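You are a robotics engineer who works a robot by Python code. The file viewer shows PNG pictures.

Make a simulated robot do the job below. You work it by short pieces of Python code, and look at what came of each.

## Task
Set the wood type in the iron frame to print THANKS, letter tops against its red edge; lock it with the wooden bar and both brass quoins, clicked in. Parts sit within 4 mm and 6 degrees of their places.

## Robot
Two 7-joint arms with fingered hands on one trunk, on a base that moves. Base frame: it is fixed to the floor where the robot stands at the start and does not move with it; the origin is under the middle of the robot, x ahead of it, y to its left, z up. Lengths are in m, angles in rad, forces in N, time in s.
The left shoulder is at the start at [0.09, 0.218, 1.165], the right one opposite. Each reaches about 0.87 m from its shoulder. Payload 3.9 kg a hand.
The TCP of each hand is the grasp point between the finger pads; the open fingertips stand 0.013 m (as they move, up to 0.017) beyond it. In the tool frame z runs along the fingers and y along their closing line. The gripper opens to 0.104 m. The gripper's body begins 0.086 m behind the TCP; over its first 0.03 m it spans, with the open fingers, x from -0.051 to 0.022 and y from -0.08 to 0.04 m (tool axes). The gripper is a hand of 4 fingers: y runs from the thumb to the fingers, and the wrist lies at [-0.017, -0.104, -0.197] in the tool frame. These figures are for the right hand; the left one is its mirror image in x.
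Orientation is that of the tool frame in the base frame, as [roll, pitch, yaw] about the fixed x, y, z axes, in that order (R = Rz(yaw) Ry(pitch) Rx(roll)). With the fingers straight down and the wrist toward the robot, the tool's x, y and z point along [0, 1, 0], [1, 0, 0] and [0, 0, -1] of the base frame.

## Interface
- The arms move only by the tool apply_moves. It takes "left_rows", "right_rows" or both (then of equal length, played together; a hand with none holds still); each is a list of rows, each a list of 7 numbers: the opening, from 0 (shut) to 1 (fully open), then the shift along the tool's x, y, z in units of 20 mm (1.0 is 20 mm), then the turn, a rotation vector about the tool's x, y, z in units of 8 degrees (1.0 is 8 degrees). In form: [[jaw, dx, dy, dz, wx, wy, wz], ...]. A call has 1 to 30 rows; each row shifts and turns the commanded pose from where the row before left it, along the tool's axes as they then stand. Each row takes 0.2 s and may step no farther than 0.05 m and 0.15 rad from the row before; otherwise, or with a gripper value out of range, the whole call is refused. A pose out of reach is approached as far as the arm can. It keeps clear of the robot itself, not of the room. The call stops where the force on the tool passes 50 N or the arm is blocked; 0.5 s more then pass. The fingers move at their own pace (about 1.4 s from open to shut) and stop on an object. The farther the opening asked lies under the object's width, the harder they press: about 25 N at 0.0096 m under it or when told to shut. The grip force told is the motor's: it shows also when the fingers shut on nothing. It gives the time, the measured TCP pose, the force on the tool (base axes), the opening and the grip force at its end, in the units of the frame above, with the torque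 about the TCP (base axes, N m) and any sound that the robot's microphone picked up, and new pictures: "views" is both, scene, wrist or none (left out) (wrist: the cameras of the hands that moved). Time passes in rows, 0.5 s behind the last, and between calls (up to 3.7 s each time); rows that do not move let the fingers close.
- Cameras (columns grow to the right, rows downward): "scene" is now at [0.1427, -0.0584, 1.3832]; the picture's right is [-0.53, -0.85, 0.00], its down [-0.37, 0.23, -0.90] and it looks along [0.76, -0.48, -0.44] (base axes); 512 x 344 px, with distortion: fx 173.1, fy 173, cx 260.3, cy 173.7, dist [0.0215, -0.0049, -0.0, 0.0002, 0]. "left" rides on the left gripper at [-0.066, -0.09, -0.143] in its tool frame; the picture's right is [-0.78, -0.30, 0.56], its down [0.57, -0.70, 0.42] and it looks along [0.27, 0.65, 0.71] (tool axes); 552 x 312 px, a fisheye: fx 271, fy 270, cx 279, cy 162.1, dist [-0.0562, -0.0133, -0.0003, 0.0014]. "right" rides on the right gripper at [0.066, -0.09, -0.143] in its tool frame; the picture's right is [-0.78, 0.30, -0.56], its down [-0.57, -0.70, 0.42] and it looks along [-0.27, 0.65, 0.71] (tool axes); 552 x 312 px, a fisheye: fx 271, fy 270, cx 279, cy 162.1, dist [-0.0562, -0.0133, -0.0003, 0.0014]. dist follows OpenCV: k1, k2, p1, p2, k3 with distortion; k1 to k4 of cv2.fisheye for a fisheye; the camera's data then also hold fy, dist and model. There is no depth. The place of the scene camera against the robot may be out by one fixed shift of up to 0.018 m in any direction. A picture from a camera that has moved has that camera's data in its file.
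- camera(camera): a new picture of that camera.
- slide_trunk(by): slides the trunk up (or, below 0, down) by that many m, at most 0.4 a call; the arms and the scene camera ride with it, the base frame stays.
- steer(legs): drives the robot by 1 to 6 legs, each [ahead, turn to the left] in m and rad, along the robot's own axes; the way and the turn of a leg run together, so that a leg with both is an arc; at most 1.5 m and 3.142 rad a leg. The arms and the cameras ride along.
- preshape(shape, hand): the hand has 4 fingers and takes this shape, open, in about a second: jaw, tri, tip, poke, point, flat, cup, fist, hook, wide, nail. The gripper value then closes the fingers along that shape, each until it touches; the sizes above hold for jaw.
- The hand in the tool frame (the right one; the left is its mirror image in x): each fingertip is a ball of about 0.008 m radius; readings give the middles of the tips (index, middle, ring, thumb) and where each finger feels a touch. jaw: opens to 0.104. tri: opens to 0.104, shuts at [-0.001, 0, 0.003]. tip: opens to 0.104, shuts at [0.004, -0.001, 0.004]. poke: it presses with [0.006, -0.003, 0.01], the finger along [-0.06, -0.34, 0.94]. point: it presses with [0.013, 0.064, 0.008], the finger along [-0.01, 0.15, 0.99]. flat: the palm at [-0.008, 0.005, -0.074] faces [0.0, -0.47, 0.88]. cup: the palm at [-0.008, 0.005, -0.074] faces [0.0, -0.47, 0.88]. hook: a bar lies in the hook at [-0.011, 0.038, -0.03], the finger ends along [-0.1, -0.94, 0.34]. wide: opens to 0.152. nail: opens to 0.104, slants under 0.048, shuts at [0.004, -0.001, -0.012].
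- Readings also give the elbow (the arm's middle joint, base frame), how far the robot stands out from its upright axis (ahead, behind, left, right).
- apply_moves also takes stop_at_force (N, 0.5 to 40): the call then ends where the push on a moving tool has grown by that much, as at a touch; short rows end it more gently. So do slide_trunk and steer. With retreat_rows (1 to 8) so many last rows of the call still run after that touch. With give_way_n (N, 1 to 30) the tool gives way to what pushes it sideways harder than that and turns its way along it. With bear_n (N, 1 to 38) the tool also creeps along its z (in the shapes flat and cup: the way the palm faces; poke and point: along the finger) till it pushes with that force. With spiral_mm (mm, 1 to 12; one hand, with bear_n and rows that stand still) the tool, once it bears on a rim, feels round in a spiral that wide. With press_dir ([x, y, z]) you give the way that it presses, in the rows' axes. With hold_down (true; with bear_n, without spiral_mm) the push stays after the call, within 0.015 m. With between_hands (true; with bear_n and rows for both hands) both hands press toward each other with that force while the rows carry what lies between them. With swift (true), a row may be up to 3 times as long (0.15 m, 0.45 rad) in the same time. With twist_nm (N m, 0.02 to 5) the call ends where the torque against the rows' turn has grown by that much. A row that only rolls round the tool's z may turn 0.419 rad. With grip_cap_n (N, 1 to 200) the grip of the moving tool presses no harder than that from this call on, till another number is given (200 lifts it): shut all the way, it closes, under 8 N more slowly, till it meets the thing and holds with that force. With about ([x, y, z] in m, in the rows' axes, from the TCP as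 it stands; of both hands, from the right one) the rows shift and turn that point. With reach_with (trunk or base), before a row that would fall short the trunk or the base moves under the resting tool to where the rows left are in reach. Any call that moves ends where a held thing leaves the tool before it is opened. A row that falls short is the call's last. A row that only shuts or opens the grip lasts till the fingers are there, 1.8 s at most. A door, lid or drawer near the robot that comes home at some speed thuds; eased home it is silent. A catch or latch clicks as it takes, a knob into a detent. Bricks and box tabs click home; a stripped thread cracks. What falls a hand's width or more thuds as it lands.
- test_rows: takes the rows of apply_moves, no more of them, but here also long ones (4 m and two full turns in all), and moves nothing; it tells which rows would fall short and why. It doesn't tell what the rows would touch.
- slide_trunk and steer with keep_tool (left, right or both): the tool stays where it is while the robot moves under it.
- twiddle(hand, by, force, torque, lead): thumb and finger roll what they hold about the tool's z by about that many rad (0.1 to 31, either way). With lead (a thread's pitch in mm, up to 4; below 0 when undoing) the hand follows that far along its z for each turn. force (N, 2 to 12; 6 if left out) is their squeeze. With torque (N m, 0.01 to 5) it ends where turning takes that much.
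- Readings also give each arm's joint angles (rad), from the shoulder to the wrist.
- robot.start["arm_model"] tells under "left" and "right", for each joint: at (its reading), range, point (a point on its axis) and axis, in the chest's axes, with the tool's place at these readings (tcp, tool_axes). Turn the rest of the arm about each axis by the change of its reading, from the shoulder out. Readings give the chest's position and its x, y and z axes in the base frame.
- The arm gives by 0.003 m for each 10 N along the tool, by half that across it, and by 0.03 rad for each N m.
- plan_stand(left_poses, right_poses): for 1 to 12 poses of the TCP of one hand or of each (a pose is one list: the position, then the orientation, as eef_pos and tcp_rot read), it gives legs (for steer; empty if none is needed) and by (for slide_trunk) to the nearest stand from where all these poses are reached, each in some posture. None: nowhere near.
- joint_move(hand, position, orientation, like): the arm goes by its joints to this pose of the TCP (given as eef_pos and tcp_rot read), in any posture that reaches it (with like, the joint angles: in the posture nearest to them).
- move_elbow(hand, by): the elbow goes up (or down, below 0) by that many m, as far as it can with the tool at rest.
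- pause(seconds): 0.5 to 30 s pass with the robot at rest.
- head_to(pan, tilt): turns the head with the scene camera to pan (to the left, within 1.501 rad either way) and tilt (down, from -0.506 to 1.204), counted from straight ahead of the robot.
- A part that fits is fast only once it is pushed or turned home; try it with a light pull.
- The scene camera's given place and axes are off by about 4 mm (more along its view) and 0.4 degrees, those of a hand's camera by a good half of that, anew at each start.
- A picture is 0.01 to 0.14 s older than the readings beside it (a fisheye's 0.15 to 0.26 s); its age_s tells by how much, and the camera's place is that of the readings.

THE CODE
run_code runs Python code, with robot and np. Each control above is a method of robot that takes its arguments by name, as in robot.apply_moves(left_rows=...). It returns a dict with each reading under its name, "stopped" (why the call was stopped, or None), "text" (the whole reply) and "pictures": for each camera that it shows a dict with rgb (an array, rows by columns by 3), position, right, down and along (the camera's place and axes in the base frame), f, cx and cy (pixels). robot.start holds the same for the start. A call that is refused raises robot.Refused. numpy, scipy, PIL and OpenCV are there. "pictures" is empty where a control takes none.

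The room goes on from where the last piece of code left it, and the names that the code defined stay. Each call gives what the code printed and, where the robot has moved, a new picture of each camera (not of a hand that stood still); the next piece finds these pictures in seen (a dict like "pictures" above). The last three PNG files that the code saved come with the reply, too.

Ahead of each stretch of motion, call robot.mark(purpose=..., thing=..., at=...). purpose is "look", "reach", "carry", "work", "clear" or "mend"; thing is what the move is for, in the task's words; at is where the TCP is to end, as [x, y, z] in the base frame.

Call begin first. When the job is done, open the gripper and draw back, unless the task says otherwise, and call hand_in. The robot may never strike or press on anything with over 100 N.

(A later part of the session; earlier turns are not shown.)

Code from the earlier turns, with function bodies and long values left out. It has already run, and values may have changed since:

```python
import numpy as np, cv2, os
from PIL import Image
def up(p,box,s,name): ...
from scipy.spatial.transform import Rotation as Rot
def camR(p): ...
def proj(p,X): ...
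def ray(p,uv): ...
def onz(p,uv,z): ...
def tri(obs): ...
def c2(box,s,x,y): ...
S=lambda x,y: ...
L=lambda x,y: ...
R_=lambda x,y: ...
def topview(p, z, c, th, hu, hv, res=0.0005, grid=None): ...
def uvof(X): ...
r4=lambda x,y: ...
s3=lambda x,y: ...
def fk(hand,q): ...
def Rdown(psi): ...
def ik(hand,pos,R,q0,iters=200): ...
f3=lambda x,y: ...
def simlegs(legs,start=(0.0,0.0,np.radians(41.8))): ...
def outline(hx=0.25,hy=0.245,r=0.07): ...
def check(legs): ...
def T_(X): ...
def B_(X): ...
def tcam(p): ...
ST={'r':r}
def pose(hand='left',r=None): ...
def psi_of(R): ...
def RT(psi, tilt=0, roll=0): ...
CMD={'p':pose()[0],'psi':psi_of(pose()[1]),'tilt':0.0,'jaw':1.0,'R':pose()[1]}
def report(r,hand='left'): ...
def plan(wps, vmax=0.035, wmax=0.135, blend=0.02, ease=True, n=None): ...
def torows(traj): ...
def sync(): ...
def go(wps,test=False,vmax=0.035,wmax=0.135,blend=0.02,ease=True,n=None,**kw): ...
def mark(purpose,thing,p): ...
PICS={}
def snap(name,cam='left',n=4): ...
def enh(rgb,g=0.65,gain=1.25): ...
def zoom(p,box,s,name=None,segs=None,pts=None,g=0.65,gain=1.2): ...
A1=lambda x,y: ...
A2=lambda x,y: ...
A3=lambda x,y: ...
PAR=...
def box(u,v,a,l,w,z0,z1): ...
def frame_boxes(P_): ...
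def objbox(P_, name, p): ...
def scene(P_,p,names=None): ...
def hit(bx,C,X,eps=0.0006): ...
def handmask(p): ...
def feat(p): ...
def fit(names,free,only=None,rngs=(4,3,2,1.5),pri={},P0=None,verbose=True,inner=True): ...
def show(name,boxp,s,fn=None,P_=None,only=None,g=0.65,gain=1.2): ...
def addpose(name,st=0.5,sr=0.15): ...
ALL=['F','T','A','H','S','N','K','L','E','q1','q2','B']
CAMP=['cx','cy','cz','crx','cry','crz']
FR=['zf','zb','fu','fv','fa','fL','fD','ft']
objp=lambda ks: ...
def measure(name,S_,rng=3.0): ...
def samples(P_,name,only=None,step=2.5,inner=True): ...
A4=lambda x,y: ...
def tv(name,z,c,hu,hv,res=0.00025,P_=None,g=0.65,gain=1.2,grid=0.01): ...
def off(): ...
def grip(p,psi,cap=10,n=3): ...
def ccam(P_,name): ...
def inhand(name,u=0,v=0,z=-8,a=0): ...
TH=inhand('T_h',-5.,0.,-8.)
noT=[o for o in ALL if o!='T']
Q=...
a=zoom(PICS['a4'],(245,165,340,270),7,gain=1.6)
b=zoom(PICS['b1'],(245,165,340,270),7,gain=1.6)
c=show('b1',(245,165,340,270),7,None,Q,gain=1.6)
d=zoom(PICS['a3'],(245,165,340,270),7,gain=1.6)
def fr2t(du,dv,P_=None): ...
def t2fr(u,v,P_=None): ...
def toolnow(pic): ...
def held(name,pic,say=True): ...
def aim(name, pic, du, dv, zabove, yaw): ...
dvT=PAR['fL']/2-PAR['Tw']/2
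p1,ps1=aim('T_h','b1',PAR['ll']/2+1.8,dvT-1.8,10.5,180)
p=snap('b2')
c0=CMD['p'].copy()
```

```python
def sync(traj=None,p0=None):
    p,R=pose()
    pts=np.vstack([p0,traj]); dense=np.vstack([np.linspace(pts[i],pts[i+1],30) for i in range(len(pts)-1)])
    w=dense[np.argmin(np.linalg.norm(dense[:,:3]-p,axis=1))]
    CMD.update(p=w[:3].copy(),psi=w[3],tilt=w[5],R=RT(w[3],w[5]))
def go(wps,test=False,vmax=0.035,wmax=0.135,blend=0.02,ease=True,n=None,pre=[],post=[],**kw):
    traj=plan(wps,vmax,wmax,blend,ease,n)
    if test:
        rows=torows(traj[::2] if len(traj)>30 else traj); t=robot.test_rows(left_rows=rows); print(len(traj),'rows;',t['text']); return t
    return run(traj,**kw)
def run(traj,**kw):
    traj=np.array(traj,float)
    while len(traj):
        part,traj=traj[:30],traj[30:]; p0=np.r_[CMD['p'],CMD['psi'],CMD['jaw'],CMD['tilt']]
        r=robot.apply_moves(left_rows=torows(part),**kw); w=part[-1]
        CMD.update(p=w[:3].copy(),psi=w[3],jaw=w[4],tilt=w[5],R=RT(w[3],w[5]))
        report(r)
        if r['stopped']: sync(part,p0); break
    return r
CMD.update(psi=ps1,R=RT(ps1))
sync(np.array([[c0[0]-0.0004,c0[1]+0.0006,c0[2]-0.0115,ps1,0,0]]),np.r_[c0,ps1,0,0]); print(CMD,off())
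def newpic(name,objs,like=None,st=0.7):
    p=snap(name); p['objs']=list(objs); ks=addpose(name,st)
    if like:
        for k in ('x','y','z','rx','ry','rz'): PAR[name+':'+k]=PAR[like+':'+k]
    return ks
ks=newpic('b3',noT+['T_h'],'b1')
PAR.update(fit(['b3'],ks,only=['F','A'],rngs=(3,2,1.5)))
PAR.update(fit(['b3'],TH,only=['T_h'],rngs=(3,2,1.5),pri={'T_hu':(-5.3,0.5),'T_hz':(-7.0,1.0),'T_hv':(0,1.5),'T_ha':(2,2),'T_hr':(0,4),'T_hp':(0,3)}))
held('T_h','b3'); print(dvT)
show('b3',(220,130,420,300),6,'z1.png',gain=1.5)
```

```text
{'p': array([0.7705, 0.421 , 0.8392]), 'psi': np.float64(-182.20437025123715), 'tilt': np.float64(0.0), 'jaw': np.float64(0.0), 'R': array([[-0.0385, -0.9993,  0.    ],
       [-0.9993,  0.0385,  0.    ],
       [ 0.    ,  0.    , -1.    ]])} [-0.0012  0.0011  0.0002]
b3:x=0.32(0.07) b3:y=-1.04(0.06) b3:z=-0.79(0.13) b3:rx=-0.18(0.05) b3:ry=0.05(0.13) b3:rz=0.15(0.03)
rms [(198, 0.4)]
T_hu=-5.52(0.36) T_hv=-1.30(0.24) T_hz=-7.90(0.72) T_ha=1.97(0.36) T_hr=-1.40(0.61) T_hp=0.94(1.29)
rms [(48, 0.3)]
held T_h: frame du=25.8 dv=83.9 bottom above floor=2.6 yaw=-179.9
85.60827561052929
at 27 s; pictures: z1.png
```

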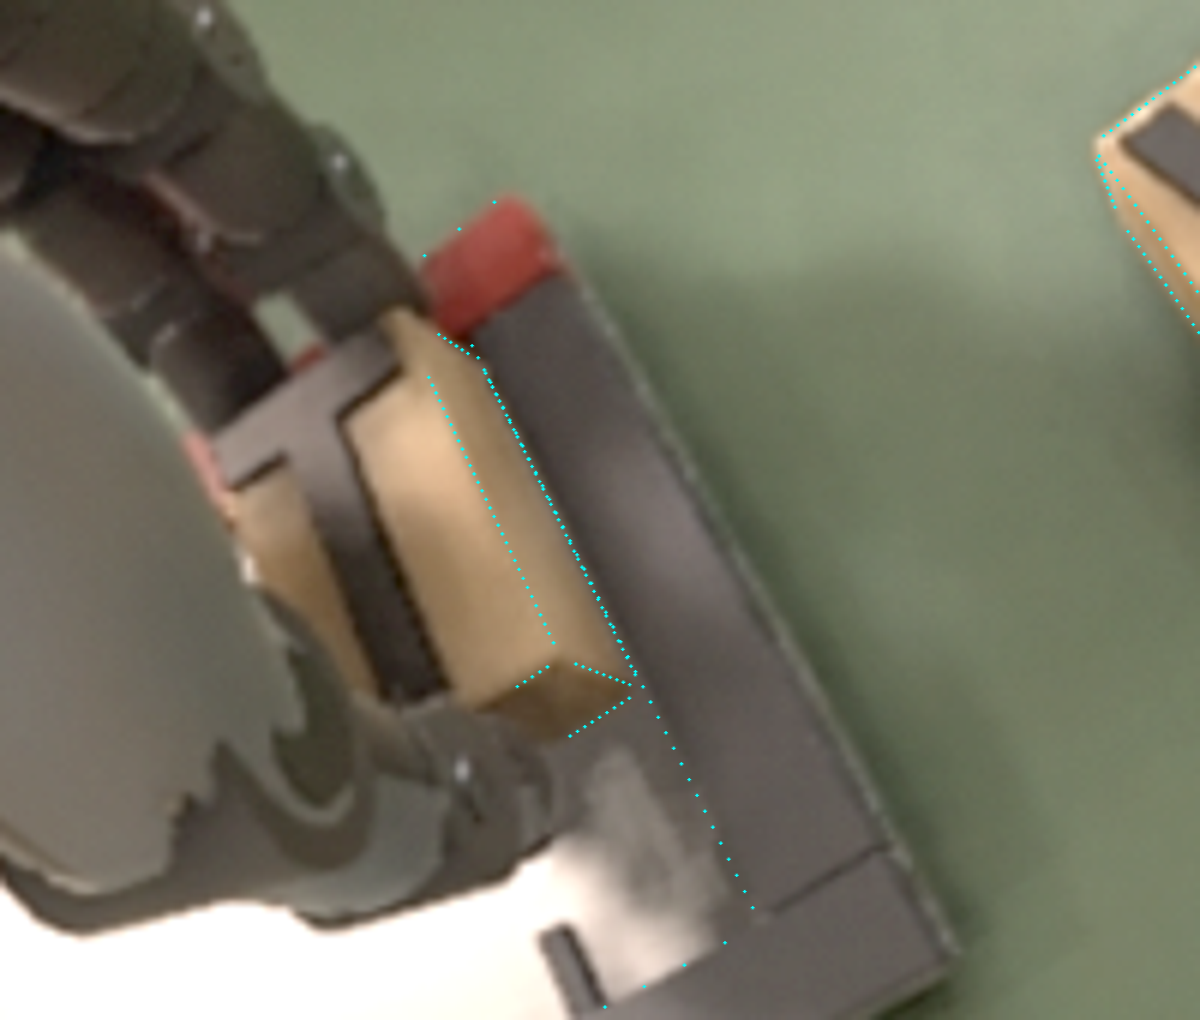

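```python
c0=CMD['p'].copy(); ps_=CMD['psi']
t1=c0+[-0.0002,0.0015,0.0002]
r=run([[*(c0+(t1-c0)*0.5),ps_,0,0],[*t1,ps_,0,0],[*t1,ps_,0,0]]); held('T_h','b3')
mark('clear','wood type T',t1+[0,0,0.03])
r=run([[*t1,ps_,0.58,0]])
ks=newpic('b4',noT+['T_f'],'b3')
u_,v_=fr2t(25.5,84.8); PAR.update(T_fu=u_,T_fv=v_,T_fa=180.2)
PAR.update(fit(['b4'],ks,only=['F','A'],rngs=(3,2,1.5)))
PAR.update(fit(['b4'],objp(['T_f']),only=['T_f'],rngs=(3,2,1.5)))
print(t2fr(PAR['T_fu'],PAR['T_fv']))
show('b4',(220,130,420,300),6,'z1.png',gain=1.5)
```

```text
t=27.7 stop=None p=[0.7704 0.4243 0.8395] psi=178.10 z_ax=[-0.0026 -0.0009 -1.    ] F=[ 0.4 -0.9 -0.5] Tq=[-0.01  0.    0.01] w=0.0412 gf=10.6
    left_fingertips: [[-0.0088, 0.0258, 0.0043], [0.0102, 0.0248, 0.0044], [0.0296, -0.0036, -0.0642], [0.0, -0.036, 0.0031]]
    left_touch: [[-0.0097, 0.0203, 0.0052], [0.0111, 0.0184, 0.0033], -, [0.0012, -0.0303, 0.0026]]
    left joints allow a turn about the tool's z of: [1.047, -1.92]
held T_h: frame du=26.8 dv=86.0 bottom above floor=2.7 yaw=-179.9
t=29.2 stop=None p=[0.7703 0.4243 0.8394] psi=178.10 z_ax=[-0.0026 -0.0009 -1.    ] F=[-0.1  0.   0.2] Tq=[0.01 0.03 0.  ] w=0.0606 gf=0.0
    left_mean force: [-0.04, -0.26, -0.03]
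    left_fingertips: [[-0.0091, 0.0375, 0.0045], [0.0108, 0.0379, 0.0038], [0.0306, -0.0068, -0.0548], [0.0006, -0.04, 0.0033]]
    left joints allow a turn about the tool's z of: [1.047, -1.92]
b4:x=1.63(0.08) b4:y=-1.06(0.06) b4:z=0.13(0.13) b4:rx=-0.07(0.05) b4:ry=0.10(0.13) b4:rz=0.08(0.03)
rms [(194, 0.43)]
T_fu=774.18(0.92) T_fv=422.77(0.53) T_fa=179.29(0.57)
rms [(11, 0.25)]
[24.7305 84.483 ]
at 29 s; pictures: scene, left, z1.png
```

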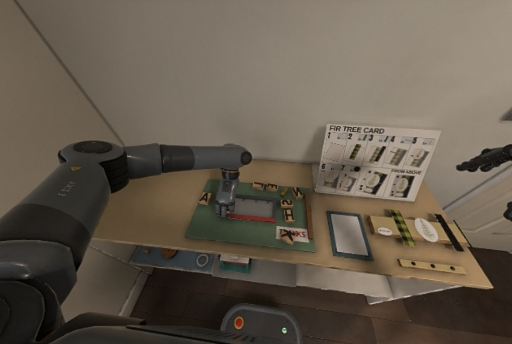

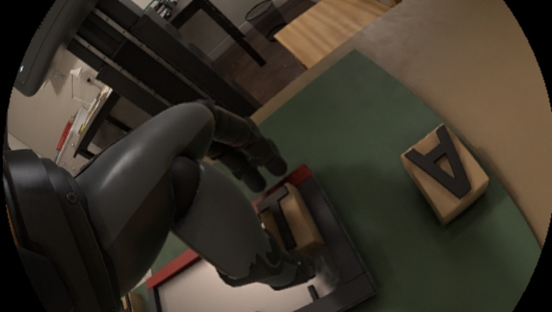

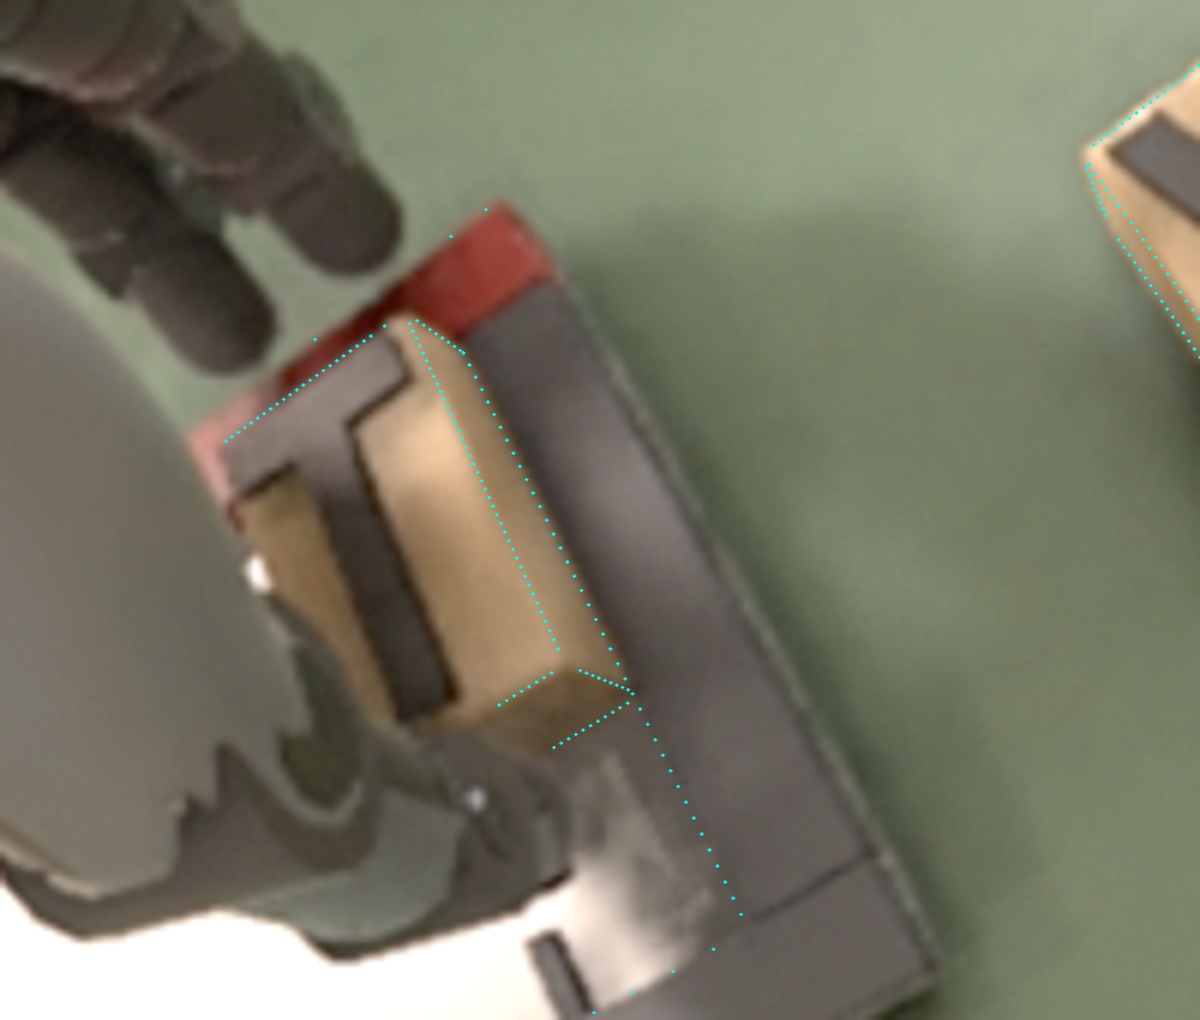

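```python
def ydir(psi): return np.array([np.cos(np.radians(psi)),np.sin(np.radians(psi)),0])
def xdir(psi): return np.array([-np.sin(np.radians(psi)),np.cos(np.radians(psi)),0])
S_t=np.array([0.8265,0.180,0.866])+0.0055*ydir(-82)
mark('reach','wood type S',[S_t[0],S_t[1],0.833])
c0=CMD['p']
w=[(c0[0],c0[1],0.872,CMD['psi'],0.58),(0.80,0.30,0.885,-130,0.58),(S_t[0],S_t[1],0.878,-85,0.58),(*S_t,-82,0.58)]
r=go(w,vmax=0.025,wmax=0.145)
OBJ=[o for o in ALL if o!='T']+['T_f']
ks=newpic('c1',OBJ); print(off())
show('c1',(0,0,552,312),3,'z1.png')
```

```text
t=33.0 stop=None p=[0.8276 0.176  0.8657] psi=-81.80 z_ax=[-0.0032  0.0011 -1.    ] F=[-1.  -0.9 -0.2] Tq=[ 0.01 -0.02  0.  ] w=0.0601 gf=0.1
    left_fingertips: [[-0.0091, 0.0375, 0.0045], [0.0108, 0.0379, 0.0038], [0.0298, -0.007, -0.0543], [0.0, -0.0395, 0.0039]]
    left joints allow a turn about the tool's z of: [1.222, 0.0]
[ 0.0004  0.0014 -0.0003]
at 33 s; pictures: scene, left, z1.png
```

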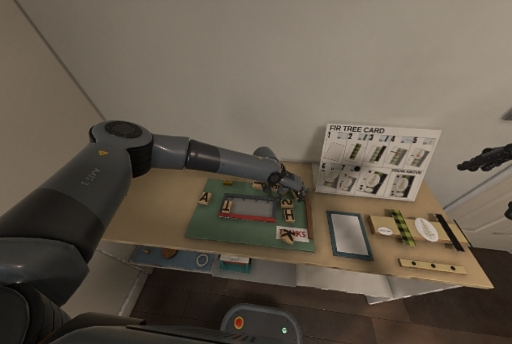

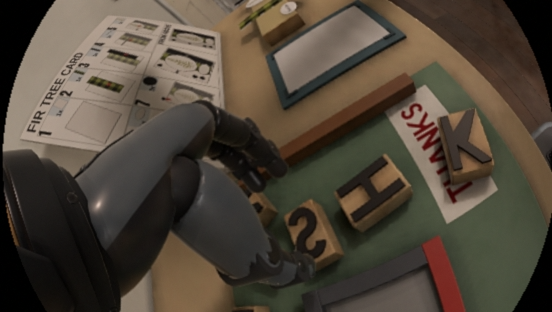

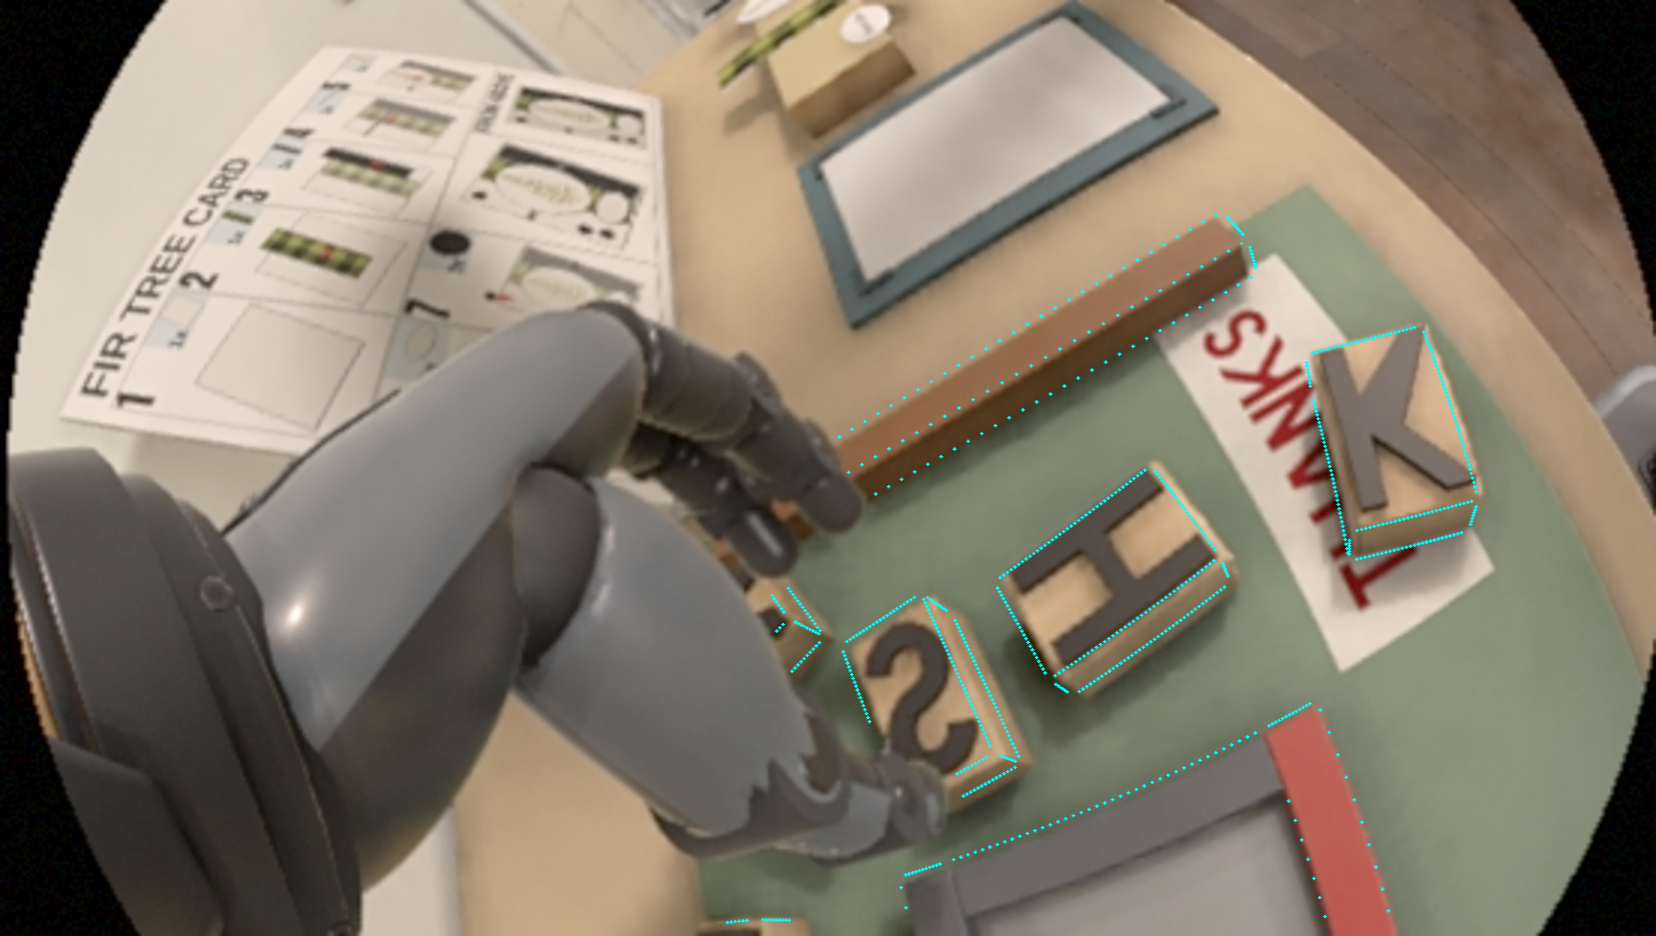

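```python
PAR.update(Su=826.,Sv=181.,Sw=29.,Hu=768.5,Hv=172.5,Hw=32.,Ku=686.5,Kv=175.,Nu=887.,Nv=138.,Nw=32.,Bu=789.,Bv=93.,Bw=14.,Bh=16.,Bl=198.)
names=['a1','a2','a3','b1','c1']
pp=sum([addpose(n,0.7) for n in names],[])
obs=['F','A','S','H','K','N','B','q1','q2']
free=CAMP+['kf','kx','ky']+FR+pp+['zm','zt','ll','ql','qw','qh','Bl','Bw','Bh']+objp(obs[1:])+[k+'w' for k in 'ASHKN']
Q=fit(names,free,only=obs,rngs=(3,2,1.5))
show('c1',(240,55,520,312),5,'z1.png',Q)
show('a1',(420,0,552,170),7,'z2.png',Q)
Image.fromarray(tv('c1',0.8345,(0.76,0.17),0.105,0.05,res=0.0002,P_=Q)).save('z3.png')
```

```text
cx=0.39(0.45) cy=-0.82(0.45) cz=-0.99(0.70) crx=-0.01(0.13) cry=0.19(0.14) crz=0.13(0.11) kf=0.03(0.16) kx=-0.34(0.47) ky=0.22(0.47) zf=826.02(0.72) zb=818.50(0.73) fu=749.85(0.39) fv=338.77(0.38) fa=0.28(0.13) fL=200.74(0.54) fD=81.93(0.25) ft=13.97(0.09) a1:x=0.12(0.41) a1:y=0.16(0.41) a1:z=-1.68(0.42) a1:rx=0.11(0.10) a1:ry=0.14(0.11) a1:rz=-0.03(0.08) a2:x=-0.41(0.46) a2:y=-0.04(0.43) a2:z=0.13(0.43) a2:rx=0.02(0.09) a2:ry=0.03(0.10) a2:rz=0.03(0.09) a3:x=-0.26(0.47) a3:y=0.75(0.42) a3:z=0.85(0.44) a3:rx=-0.05(0.10) a3:ry=-0.11(0.10) a3:rz=-0.02(0.09) b1:x=0.50(0.65) b1:y=-0.69(0.50) b1:z=0.23(0.37) b1:rx=-0.00(0.11) b1:ry=0.01(0.13) b1:rz=0.32(0.09) c1:x=0.07(0.62) c1:y=-0.19(0.66) c1:z=0.48(0.43) c1:rx=0.01(0.14) c1:ry=0.07(0.12) c1:rz=-0.32(0.09) zm=813.54(0.75) zt=832.71(0.72) ll=49.41(0.18) ql=42.58(0.26) qw=13.82(0.23) qh=16.83(0.18) Bl=194.93(1.32) Bw=15.06(0.27) Bh=15.15(0.36) Au=809.22(0.53) Av=528.60(0.49) Aa=-2.58(0.20) Su=824.79(0.65) Sv=181.69(0.71) Sa=-82.21(0.27) Hu=767.99(0.60) Hv=171.83(0.73) Ha=9.96(0.30) Ku=686.12(0.63) Kv=175.83(0.71) Ka=-107.77(0.27) Nu=884.04(0.89) Nv=140.04(1.15) Na=24.99(0.56) Bu=787.82(0.93) Bv=94.75(1.03) Ba=1.18(0.21) q1u=903.23(0.72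) q1v=454.12(0.49) q1a=-90.19(0.60) q2u=881.97(0.77) q2v=193.19(0.78) q2a=-33.52(0.60) Aw=37.62(0.18) Sw=27.09(0.36) Hw=33.60(0.35) Kw=35.86(0.19) Nw=34.60(1.63)
rms [(483, 0.38), (379, 0.27), (245, 0.25), (203, 0.41), (393, 0.38)]
at 33 s; pictures: z1.png, z2.png, z3.png
```

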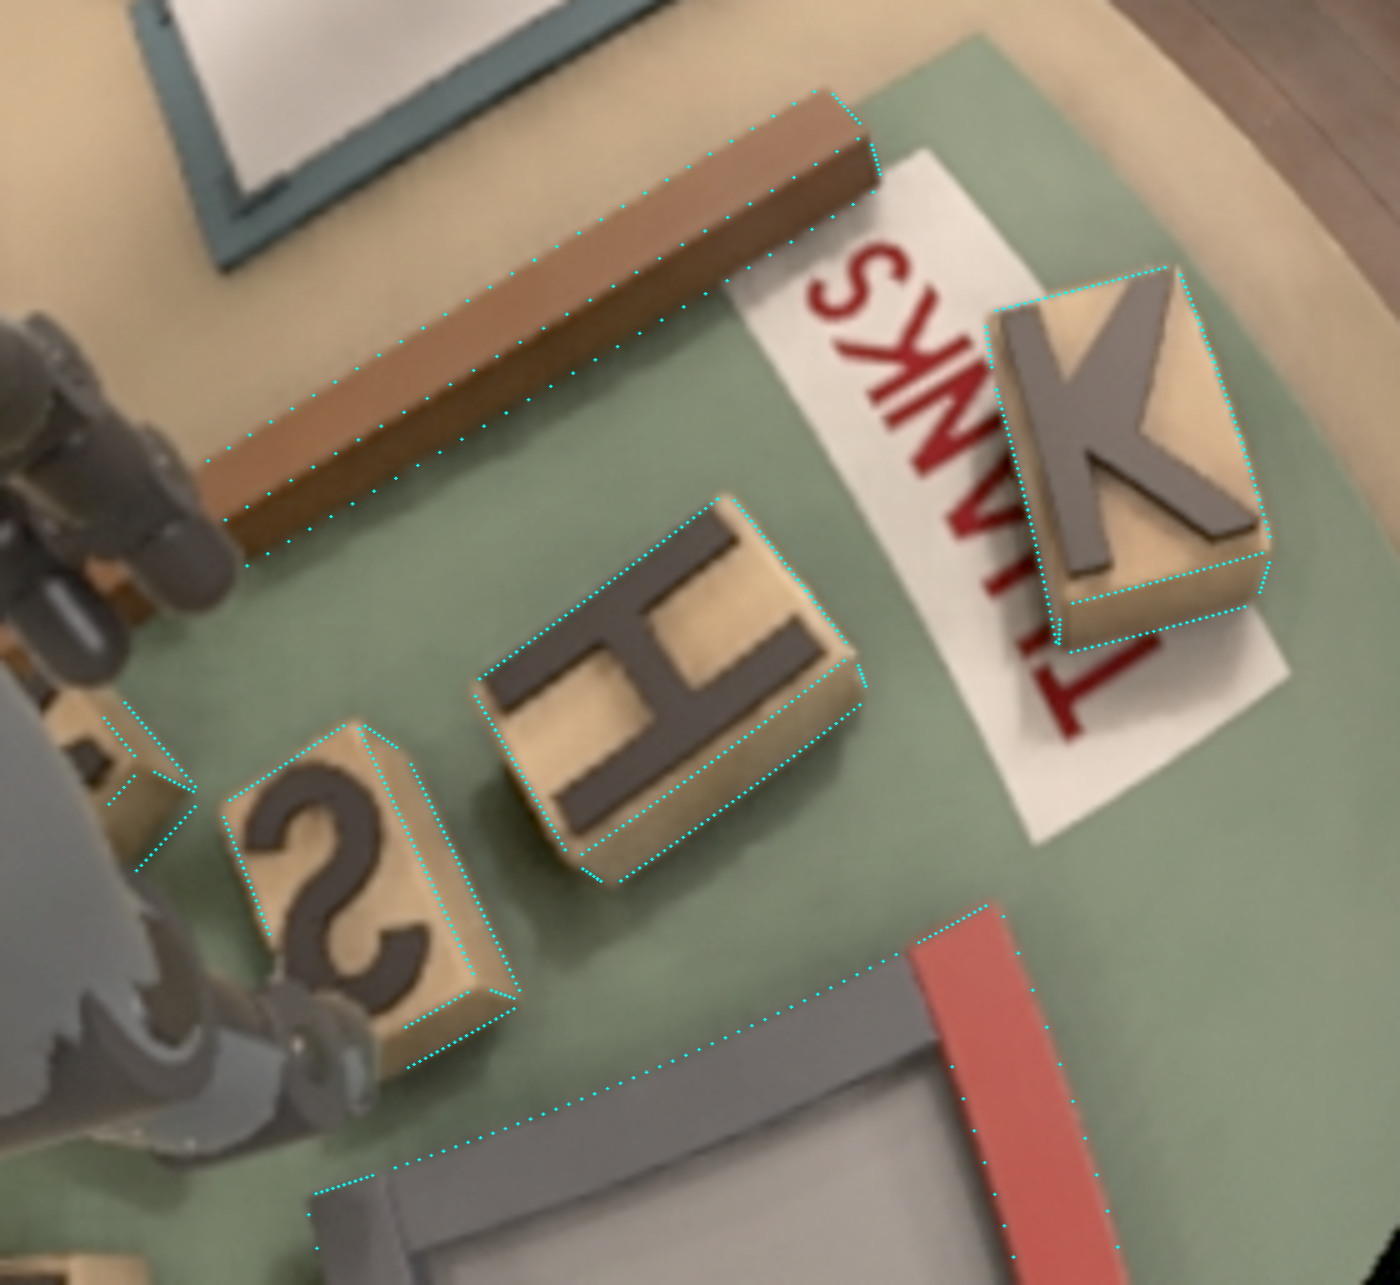

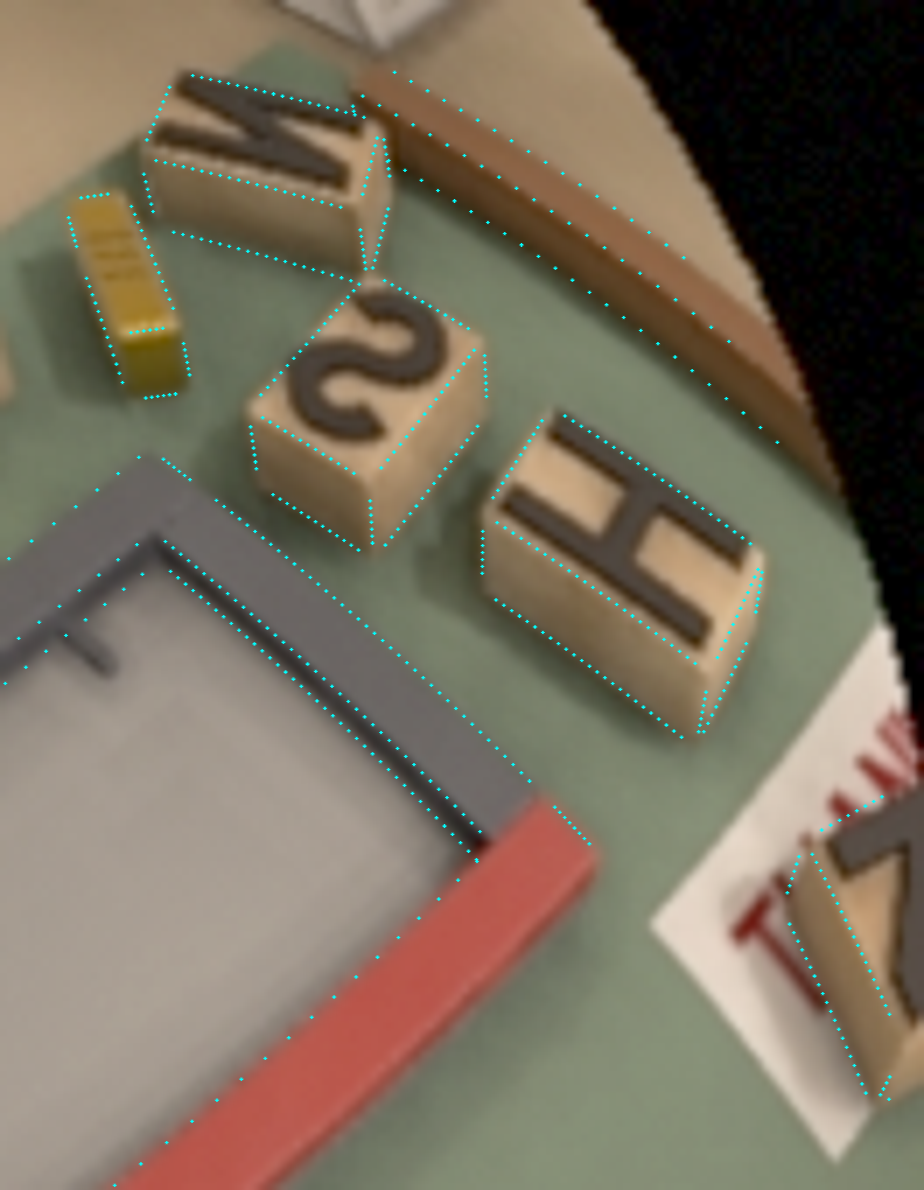

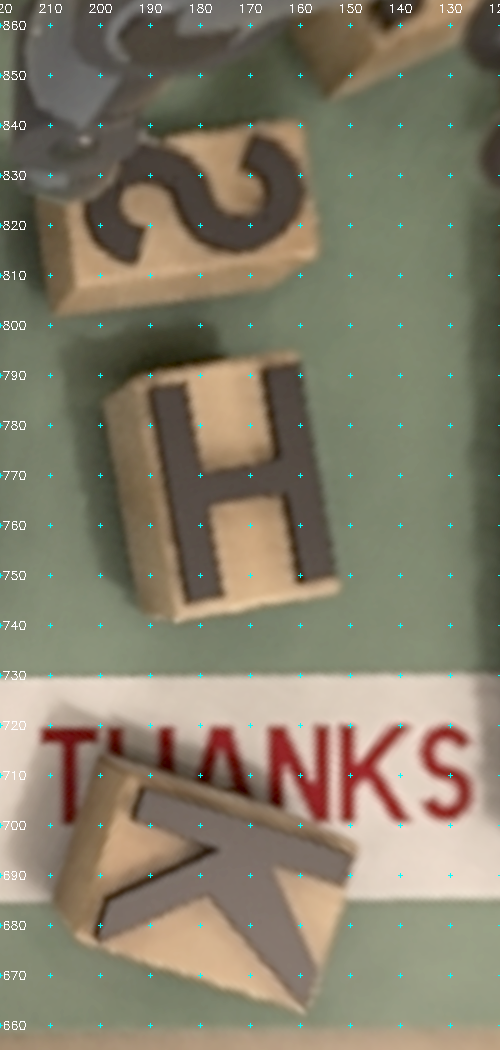

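```python
PAR.update(Q)
def face(pic,name,dz=0.002,res=0.0001,P_=None,flip=False):
    P_=P_ or PAR; q=ccam(P_,pic); c,R,h=objbox(P_,name,q)
    th=np.arctan2(R[1,0],R[0,0])+(np.pi if flip else 0)
    return enh(topview(q,c[2]+h[2]+dz,c,th,0.028,0.022,res),0.65,1.4)
row1=np.hstack([face('c1','S'),face('c1','S',flip=True),face('a1','S'),face('c1','K',flip=True)])
row2=np.hstack([face('c1','H'),face('c1','H',flip=True),face('a1','N'),face('b1','A')])
Image.fromarray(np.vstack([row1,row2])).save('z1.png')
```

```text
at 33 s; pictures: z1.png
```

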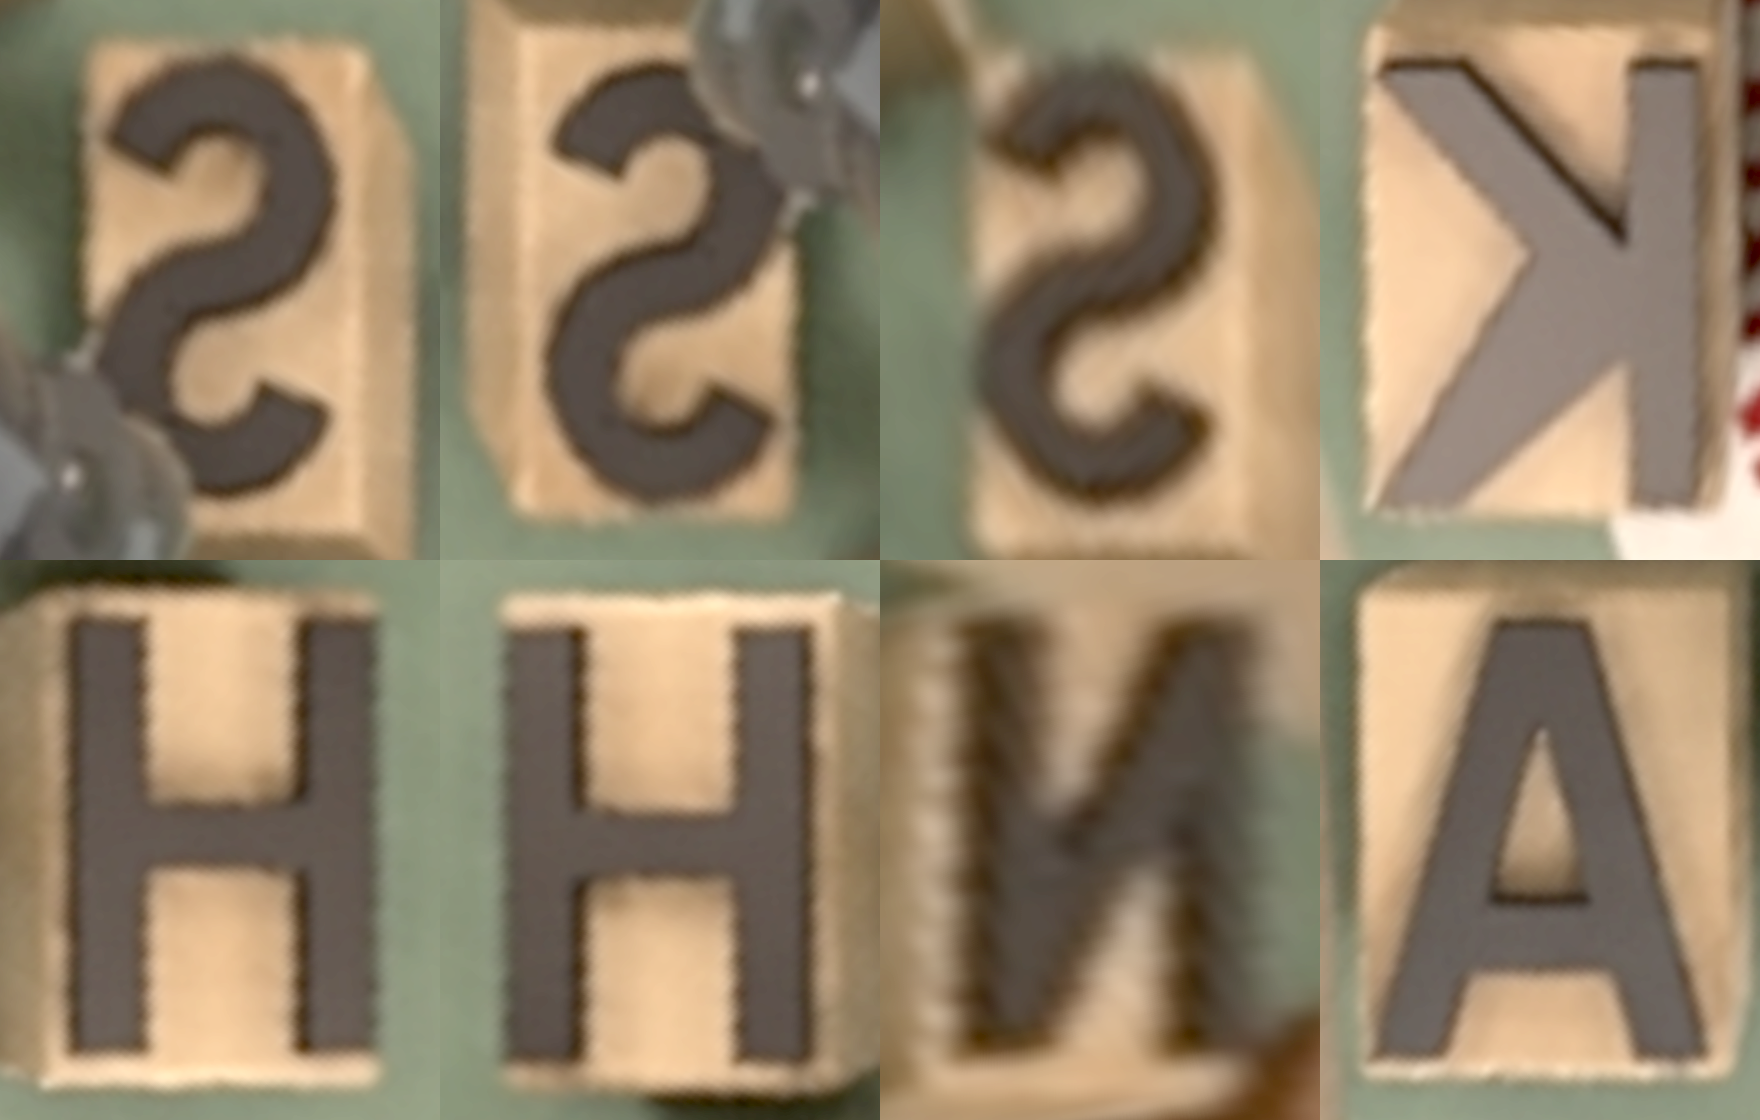

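```python
def picktarget(name,pic,psi,yoff=-5.0,xoff=0.8,z=833.0):
    q=ccam(PAR,pic); d=q['tool'][0]-PICS[pic]['tool'][0]
    t=np.array([PAR[name+'u'],PAR[name+'v'],z])/1e3-ydir(psi)*yoff/1e3-xdir(psi)*xoff/1e3
    return t-d
tg=picktarget('S','c1',-82.2,-5.5); print(tg); tc=tg-off()
r=go([(tc[0],tc[1],0.852,-82.2,0.58),(*tc,-82.2,0.58)],vmax=0.005,blend=0.006,stop_at_force=3)
print(pose()[0]-tg)
ks=newpic('c2',OBJ,'c1')
PAR.update(fit(['c2'],ks,only=['F','H','K','B'],rngs=(3,2,1.5)))
show('c2',(220,100,480,312),5,'z1.png',gain=1.4)
```

```text
[0.8247 0.1763 0.8325]
t=35.2 stop=None p=[0.8237 0.1747 0.8323] psi=-81.80 z_ax=[-0.0032  0.0011 -1.    ] F=[ 0.9  0.1 -0.5] Tq=[ 0.05 -0.04  0.03] w=0.0601 gf=0.0
    left_fingertips: [[-0.0091, 0.0375, 0.0045], [0.0108, 0.0379, 0.0038], [0.0298, -0.007, -0.0543], [0.0, -0.0395, 0.0039]]
    left joints allow a turn about the tool's z of: [1.222, 0.0]
[-0.001  -0.0016 -0.0002]
c2:x=0.53(0.04) c2:y=-0.66(0.07) c2:z=0.85(0.16) c2:rx=-0.01(0.07) c2:ry=0.00(0.07) c2:rz=0.14(0.03)
rms [(337, 0.4)]
at 35 s; pictures: scene, left, z1.png
```

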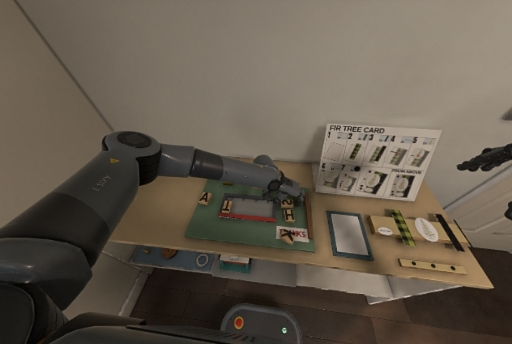

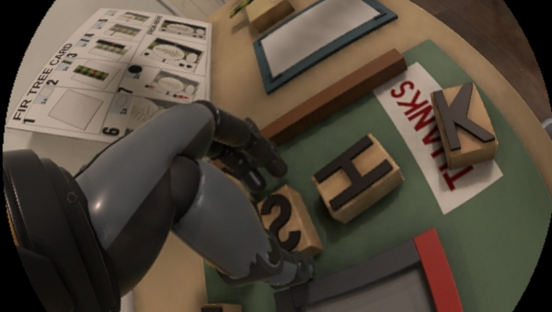

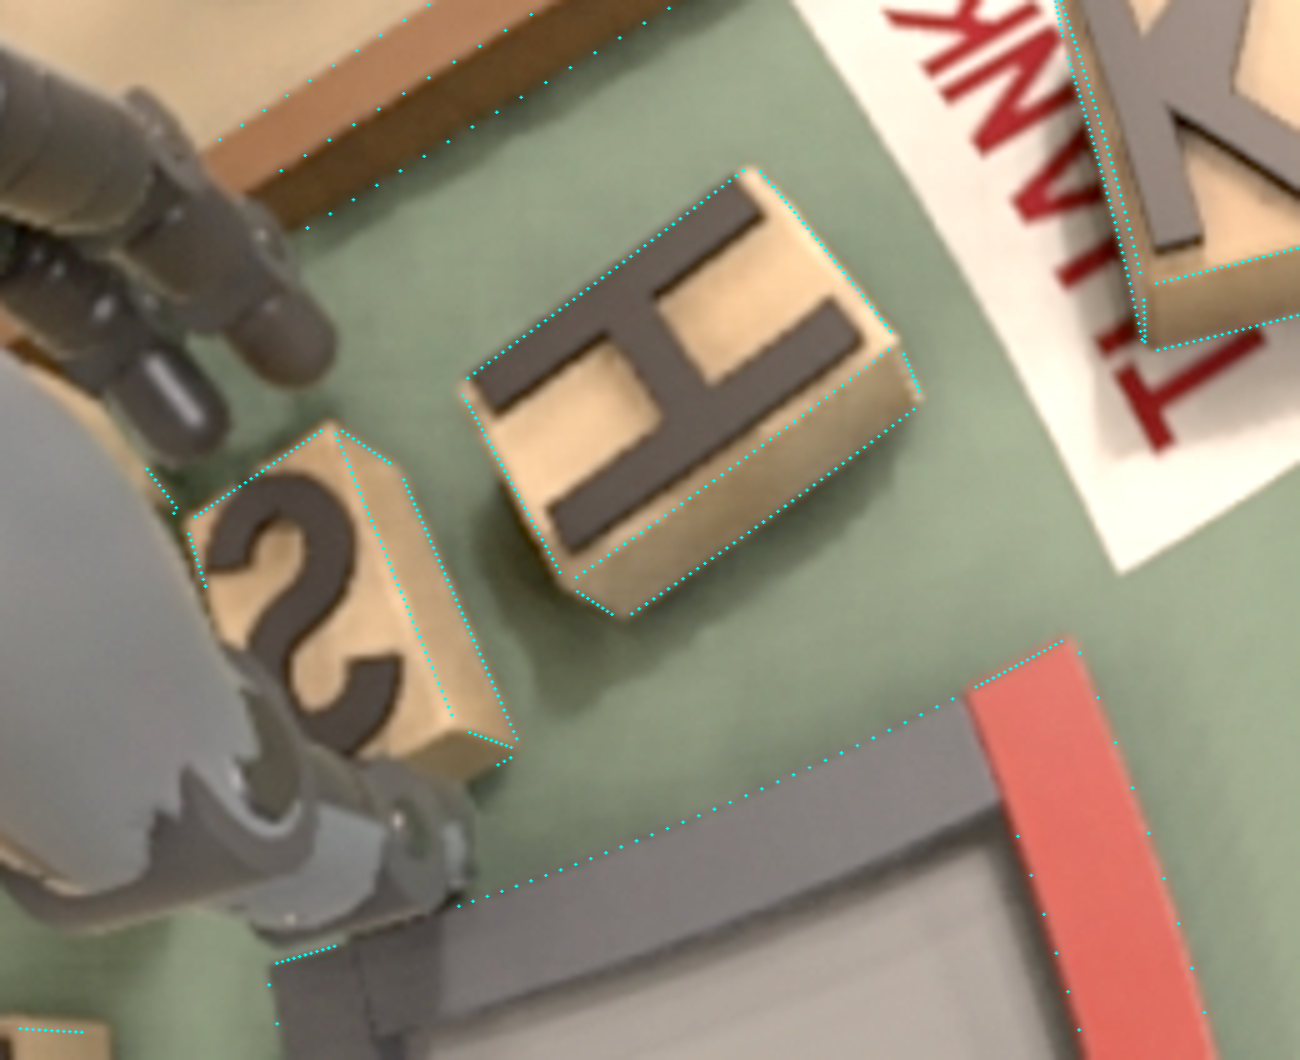

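```python
r=grip(CMD['p'],CMD['psi'])
def touches(r=None):
    r=r or ST['r']; t=r.get('left_touch'); return t
print(touches())
if r['left_grip_width']>0.036:
    c0=CMD['p']; mark('carry','wood type S',(0.780,0.252,0.838))
    w=[(c0[0],c0[1],0.868,CMD['psi'],0),(0.783,0.254,0.870,-8,0),(0.783,0.254,0.851,0.3,0)]
    r=go(w,vmax=0.016,wmax=0.145,blend=0.012)
    OBJ=[o for o in OBJ if o!='S']
    SH=inhand('S_h',-5.,0.8,-10.)
    ks=newpic('d1',OBJ+['S_h'])
    PAR.update(fit(['d1'],ks,only=['F','H','K','B','q2'],rngs=(3,2,1.5)))
    show('d1',(200,60,500,312),5,'z1.png',gain=1.4)
```

```text
t=36.3 stop=None p=[0.8234 0.1746 0.8325] psi=-81.92 z_ax=[-0.0023  0.0023 -1.    ] F=[-0.9  0.8 -1. ] Tq=[-0.01  0.01  0.03] w=0.0457 gf=10.5
    left_mean force: [-0.21, -0.18, 0.01]
    left_fingertips: [[-0.0092, 0.029, 0.0039], [0.0112, 0.0295, 0.0044], [0.03, -0.0073, -0.0555], [0.0002, -0.0316, 0.003]]
    left_touch: [[-0.0104, 0.0238, 0.0036], [0.0113, 0.0237, 0.0045], -, [-0.0001, -0.0249, 0.0026]]
    left joints allow a turn about the tool's z of: [1.222, 0.0]
[[-0.0104, 0.0238, 0.0036], [0.0113, 0.0237, 0.0045], None, [-0.0001, -0.0249, 0.0026]]
t=39.6 stop=None p=[0.7824 0.2557 0.8484] psi=0.13 z_ax=[ 0.0016  0.003  -1.    ] F=[ 0.9 -1.3 -0.3] Tq=[-0.01 -0.01 -0.05] w=0.0426 gf=10.2
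    left_fingertips: [[-0.0092, 0.029, 0.0039], [0.0108, 0.0264, 0.0027], [0.0301, -0.0037, -0.0637], [-0.0003, -0.0302, 0.002]]
    left_touch: [[-0.0097, 0.0256, 0.004], [0.0112, 0.0249, 0.0118], -, [-0.0012, -0.0251, 0.0036]]
    left joints allow a turn about the tool's z of: [1.222, -1.571]
d1:x=-1.42(0.06) d1:y=-1.10(0.05) d1:z=-0.90(0.09) d1:rx=0.16(0.04) d1:ry=-0.00(0.06) d1:rz=0.19(0.03)
rms [(381, 0.54)]
at 40 s; pictures: scene, left, z1.png
```

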